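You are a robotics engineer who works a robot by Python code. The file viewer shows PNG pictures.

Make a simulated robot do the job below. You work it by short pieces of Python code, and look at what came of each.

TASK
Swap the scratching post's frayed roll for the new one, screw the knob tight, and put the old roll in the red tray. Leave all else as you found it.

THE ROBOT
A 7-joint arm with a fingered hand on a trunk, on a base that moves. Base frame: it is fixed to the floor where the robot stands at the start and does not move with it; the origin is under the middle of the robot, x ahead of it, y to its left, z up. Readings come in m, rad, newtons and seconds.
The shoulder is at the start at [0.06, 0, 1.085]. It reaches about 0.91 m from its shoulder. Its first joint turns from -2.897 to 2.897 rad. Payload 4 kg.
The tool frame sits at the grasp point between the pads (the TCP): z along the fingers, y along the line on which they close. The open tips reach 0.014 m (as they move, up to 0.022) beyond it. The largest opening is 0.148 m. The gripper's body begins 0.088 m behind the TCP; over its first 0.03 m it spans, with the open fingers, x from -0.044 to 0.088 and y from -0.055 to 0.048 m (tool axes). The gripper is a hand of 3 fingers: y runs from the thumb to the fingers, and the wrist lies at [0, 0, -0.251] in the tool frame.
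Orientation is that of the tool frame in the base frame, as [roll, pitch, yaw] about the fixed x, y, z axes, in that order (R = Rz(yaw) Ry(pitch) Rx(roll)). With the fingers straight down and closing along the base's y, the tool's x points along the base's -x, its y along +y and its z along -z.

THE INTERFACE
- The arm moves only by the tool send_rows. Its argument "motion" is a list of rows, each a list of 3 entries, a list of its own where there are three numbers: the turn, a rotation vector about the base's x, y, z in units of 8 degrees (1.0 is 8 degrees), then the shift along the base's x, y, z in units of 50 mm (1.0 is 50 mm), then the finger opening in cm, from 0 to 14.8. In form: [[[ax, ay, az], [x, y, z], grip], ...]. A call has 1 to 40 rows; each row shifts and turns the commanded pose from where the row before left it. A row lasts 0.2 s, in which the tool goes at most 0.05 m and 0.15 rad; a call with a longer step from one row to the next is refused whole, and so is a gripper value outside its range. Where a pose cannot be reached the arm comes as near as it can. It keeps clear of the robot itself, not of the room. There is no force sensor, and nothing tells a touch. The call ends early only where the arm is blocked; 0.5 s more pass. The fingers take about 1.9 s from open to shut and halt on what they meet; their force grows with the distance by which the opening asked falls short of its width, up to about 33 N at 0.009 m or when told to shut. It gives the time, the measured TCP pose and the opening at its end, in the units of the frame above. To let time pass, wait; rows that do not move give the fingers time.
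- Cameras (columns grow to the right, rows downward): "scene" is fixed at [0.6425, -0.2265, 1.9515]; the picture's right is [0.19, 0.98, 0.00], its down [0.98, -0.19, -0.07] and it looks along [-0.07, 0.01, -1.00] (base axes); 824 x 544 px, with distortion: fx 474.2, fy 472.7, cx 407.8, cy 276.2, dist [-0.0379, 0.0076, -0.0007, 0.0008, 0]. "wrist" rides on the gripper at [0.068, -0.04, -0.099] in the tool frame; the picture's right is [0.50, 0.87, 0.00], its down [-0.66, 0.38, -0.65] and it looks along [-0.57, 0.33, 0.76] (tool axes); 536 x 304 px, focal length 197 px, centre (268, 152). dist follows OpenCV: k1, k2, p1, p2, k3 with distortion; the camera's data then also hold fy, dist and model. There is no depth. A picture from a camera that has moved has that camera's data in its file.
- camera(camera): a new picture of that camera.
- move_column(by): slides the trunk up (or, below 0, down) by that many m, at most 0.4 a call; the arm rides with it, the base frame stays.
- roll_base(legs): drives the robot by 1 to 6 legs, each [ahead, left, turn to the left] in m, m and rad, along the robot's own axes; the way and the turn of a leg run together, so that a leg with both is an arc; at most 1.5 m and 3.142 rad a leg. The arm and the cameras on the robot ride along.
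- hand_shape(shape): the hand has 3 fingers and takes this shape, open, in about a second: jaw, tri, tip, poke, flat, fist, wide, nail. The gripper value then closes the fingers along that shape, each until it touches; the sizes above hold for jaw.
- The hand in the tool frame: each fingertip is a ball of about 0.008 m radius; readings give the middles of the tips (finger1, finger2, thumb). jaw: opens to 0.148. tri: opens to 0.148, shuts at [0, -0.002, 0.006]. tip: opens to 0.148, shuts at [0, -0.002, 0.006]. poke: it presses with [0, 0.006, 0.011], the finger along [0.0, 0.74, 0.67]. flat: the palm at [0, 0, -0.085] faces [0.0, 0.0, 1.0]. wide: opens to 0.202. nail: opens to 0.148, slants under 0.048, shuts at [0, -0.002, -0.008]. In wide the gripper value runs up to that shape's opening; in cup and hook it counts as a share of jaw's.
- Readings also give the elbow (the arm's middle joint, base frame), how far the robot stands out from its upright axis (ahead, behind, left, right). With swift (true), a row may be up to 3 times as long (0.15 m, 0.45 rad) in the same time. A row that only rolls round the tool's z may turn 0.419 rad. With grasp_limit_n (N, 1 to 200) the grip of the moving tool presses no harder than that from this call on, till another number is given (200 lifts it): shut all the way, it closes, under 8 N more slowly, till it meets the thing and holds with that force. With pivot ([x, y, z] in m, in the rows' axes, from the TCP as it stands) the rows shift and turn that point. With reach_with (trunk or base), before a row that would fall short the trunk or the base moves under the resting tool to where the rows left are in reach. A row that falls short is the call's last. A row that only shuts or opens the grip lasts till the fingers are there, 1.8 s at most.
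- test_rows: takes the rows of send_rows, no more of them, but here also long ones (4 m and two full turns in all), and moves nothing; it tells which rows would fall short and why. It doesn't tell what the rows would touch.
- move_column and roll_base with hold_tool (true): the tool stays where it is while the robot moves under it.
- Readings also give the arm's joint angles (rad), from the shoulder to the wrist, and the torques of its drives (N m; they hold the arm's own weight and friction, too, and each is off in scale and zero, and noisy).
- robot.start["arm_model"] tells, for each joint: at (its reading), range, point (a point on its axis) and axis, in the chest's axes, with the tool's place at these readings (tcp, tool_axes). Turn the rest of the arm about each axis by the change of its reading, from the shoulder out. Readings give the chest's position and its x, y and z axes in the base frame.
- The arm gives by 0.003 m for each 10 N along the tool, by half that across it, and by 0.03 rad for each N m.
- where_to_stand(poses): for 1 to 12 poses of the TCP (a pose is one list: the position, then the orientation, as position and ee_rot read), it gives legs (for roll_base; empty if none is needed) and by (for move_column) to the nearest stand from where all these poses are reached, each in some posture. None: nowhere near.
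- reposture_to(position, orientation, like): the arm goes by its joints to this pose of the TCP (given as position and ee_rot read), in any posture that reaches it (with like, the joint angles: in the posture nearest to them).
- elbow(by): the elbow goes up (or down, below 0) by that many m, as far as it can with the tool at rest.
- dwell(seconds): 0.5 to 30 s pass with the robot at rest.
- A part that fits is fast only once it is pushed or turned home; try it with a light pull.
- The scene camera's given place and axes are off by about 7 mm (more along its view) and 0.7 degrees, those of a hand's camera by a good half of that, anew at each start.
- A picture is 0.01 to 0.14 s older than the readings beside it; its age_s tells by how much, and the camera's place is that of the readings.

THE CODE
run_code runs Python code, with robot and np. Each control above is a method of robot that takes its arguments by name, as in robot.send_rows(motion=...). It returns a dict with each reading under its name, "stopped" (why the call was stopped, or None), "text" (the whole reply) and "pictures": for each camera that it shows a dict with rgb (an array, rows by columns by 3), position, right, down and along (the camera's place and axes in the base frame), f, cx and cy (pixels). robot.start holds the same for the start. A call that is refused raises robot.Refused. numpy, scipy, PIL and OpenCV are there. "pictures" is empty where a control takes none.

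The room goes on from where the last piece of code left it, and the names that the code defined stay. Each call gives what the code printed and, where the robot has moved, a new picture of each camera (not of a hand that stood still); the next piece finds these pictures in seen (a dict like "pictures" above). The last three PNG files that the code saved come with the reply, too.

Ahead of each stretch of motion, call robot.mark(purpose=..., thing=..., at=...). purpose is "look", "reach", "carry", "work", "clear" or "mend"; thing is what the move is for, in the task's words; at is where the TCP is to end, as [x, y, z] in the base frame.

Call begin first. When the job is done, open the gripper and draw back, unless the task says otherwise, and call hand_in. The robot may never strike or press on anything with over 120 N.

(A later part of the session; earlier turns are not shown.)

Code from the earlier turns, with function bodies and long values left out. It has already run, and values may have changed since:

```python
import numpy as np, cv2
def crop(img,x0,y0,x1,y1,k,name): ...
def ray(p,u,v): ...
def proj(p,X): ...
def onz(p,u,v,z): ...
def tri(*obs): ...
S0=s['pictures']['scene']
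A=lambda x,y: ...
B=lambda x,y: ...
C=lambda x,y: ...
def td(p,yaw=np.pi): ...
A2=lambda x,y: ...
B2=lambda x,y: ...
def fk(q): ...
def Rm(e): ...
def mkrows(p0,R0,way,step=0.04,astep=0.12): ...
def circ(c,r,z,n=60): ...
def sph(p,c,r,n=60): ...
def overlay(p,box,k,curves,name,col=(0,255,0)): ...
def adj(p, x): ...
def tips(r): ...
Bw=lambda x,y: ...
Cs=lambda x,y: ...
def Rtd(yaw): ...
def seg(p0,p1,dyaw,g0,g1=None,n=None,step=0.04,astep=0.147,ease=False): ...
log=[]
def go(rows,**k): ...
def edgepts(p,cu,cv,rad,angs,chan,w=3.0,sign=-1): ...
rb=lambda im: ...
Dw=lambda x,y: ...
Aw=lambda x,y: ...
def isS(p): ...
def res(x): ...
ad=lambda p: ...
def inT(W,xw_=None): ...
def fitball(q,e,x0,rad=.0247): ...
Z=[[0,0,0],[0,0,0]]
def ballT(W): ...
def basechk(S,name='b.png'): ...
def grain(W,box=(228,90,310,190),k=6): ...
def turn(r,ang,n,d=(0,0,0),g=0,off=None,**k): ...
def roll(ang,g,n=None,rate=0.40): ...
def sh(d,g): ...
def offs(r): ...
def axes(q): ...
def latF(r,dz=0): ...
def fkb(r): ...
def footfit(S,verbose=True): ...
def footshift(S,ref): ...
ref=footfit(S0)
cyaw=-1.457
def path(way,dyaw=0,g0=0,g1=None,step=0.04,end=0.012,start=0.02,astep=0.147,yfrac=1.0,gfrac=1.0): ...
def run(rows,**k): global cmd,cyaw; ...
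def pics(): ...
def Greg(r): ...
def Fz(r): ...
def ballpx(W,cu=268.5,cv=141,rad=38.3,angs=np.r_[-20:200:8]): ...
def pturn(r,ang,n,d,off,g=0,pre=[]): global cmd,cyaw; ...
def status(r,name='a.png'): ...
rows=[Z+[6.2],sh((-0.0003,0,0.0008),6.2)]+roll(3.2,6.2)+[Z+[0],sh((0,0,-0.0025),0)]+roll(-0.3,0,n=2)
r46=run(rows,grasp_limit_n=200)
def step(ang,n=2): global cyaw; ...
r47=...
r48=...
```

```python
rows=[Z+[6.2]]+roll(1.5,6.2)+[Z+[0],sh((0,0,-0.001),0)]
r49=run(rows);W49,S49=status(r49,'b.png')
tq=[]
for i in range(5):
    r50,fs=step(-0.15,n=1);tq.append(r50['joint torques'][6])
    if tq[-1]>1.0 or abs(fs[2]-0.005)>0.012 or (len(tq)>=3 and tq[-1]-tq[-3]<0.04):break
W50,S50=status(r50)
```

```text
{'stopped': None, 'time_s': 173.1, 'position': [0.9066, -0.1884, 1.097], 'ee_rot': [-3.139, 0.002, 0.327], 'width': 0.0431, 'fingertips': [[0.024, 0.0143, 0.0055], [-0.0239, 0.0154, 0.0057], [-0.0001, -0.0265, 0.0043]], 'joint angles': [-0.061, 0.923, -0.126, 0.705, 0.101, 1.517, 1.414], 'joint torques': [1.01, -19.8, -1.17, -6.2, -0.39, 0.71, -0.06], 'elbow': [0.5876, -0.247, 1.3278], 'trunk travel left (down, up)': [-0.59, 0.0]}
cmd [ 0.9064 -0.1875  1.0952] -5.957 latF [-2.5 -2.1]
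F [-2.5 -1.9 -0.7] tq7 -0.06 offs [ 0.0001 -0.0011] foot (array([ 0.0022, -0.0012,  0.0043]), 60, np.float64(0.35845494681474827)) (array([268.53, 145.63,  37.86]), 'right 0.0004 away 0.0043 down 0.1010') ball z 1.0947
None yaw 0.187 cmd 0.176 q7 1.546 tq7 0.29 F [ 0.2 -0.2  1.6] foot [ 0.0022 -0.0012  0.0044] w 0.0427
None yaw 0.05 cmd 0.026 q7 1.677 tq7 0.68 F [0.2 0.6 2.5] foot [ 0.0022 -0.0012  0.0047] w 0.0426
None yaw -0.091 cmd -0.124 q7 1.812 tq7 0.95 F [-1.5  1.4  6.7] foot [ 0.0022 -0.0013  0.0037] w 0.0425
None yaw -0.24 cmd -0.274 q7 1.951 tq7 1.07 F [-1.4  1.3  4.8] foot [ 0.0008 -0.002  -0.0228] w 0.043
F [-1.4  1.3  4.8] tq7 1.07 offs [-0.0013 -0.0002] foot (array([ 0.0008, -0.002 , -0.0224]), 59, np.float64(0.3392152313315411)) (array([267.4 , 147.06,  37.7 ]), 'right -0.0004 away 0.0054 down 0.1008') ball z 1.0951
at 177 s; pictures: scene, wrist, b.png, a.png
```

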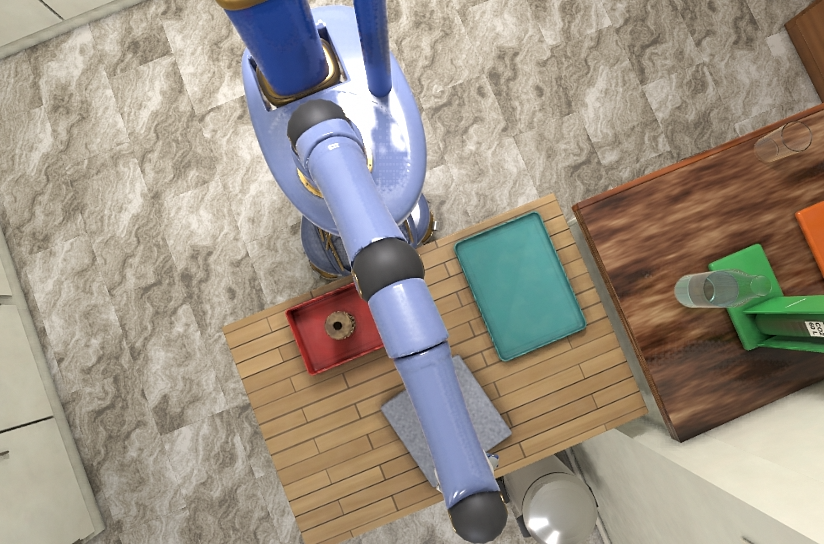

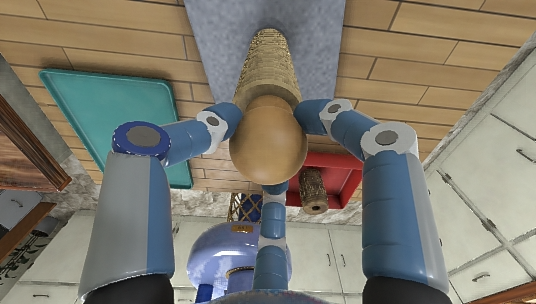

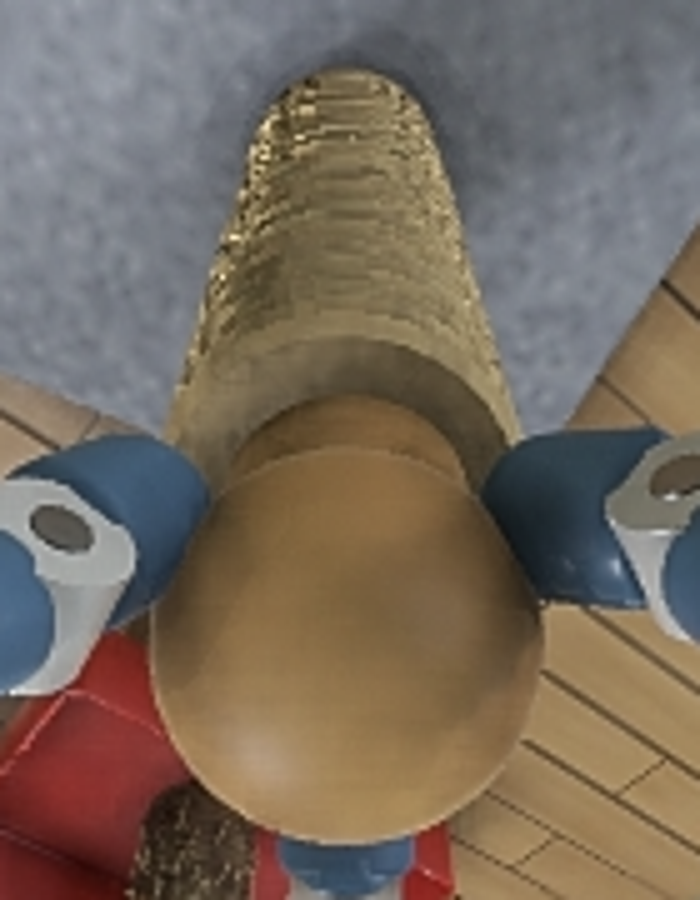

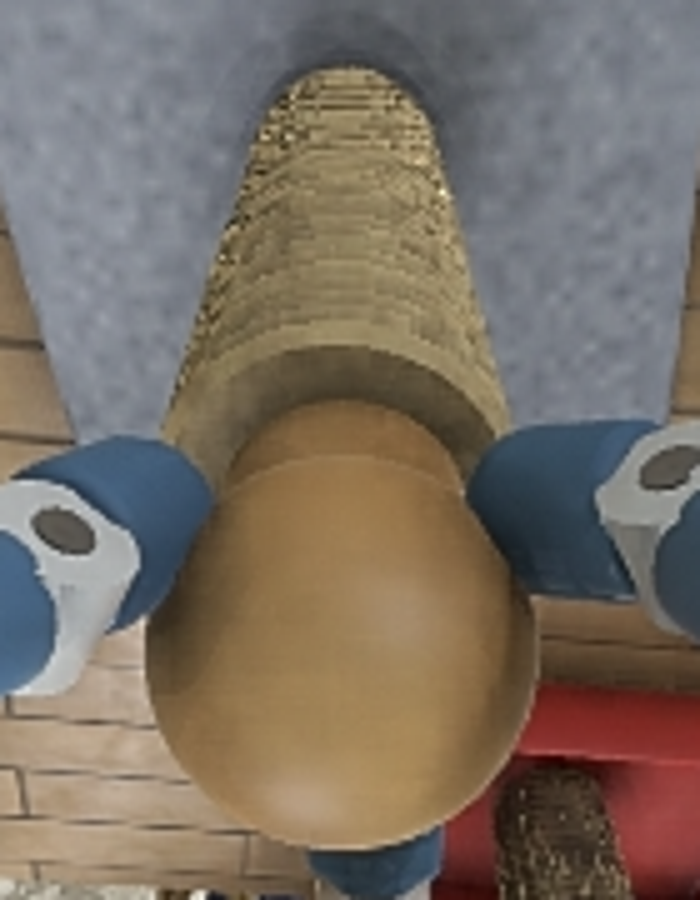

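```python
robot.mark(purpose='clear',thing='knob',at=[0.70,-0.15,1.22])
rows=[Z+[9.0]]+path([(0.905,-0.1875,1.138),(0.87,-0.18,1.175),(0.70,-0.15,1.22)],g0=9.0,g1=12.0,start=0.015,end=0.02)
t=robot.test_rows(motion=rows)['text'];print(t)
if t.startswith('every'):
    r51=run(rows);W51,S51=pics();print(footshift(S51,ref))
    im=np.hstack([S0['rgb'][340:500,370:530],S51['rgb'][340:500,370:530]]);crop(im,0,0,320,160,4,'a.png')
    im=np.hstack([S0['rgb'][190:390,270:600],S51['rgb'][190:390,270:600]]);crop(im,0,0,660,200,2,'b.png')
```

```text
every row is in reach
fingertips at the last pose, as now bent (base frame): [[0.72, -0.169, 1.217], [0.674, -0.163, 1.217], [0.707, -0.125, 1.217]]
{'stopped': None, 'time_s': 180.5, 'position': [0.702, -0.1507, 1.2211], 'ee_rot': [-3.139, 0.004, -0.269], 'width': 0.1184, 'fingertips': [[0.0585, 0.0338, 0.0057], [-0.0576, 0.0344, 0.0057], [-0.0001, -0.0673, 0.0059]], 'joint angles': [-0.387, 0.208, -0.227, 1.497, 0.051, 1.442, 2.187], 'joint torques': [0.09, -10.67, -0.78, -7.06, 0.12, 0.06, 0.01], 'elbow': [0.397, -0.2638, 1.4763], 'trunk travel left (down, up)': [-0.59, 0.0]}
cmd [ 0.7  -0.15  1.22] -6.557 latF [-0.3  0.2]
(array([ 0.0009, -0.0022, -0.0221]), 65, np.float64(0.300248390843968))
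at 180 s; pictures: scene, wrist, a.png, b.png
```

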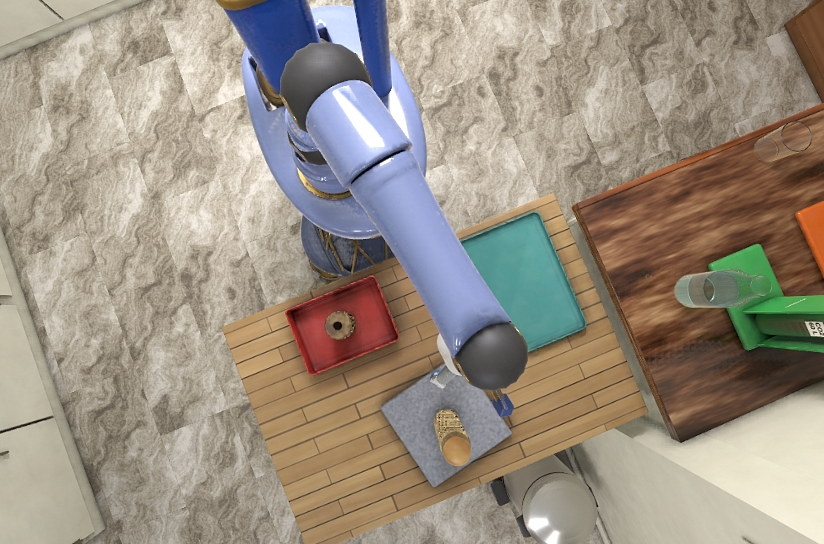

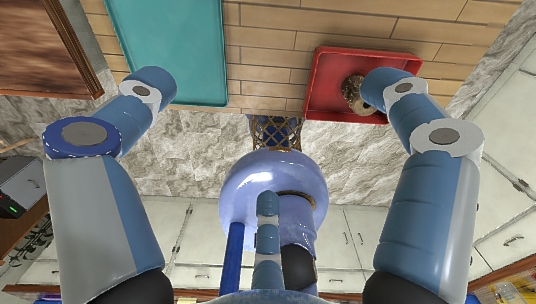

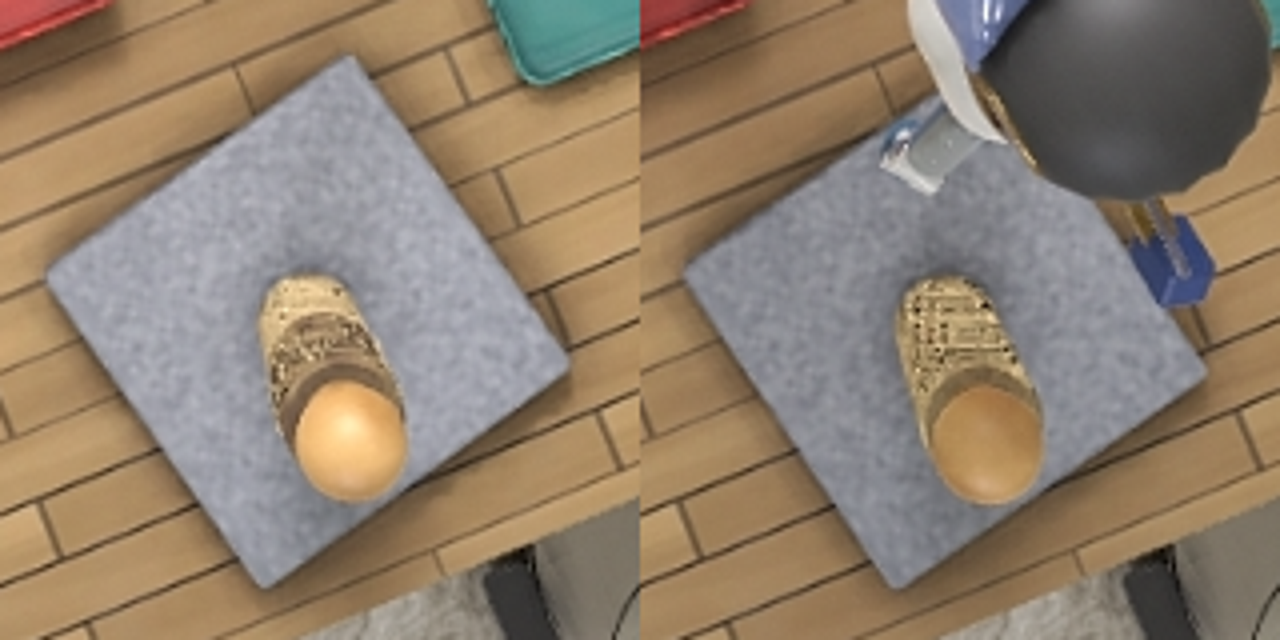

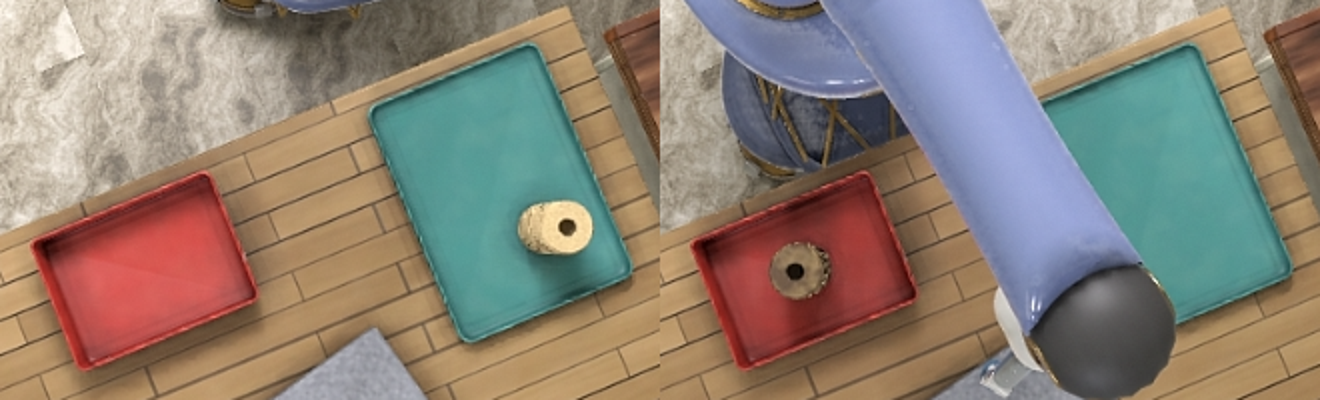

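Request:
hand_in()

```text
Handed in.
```

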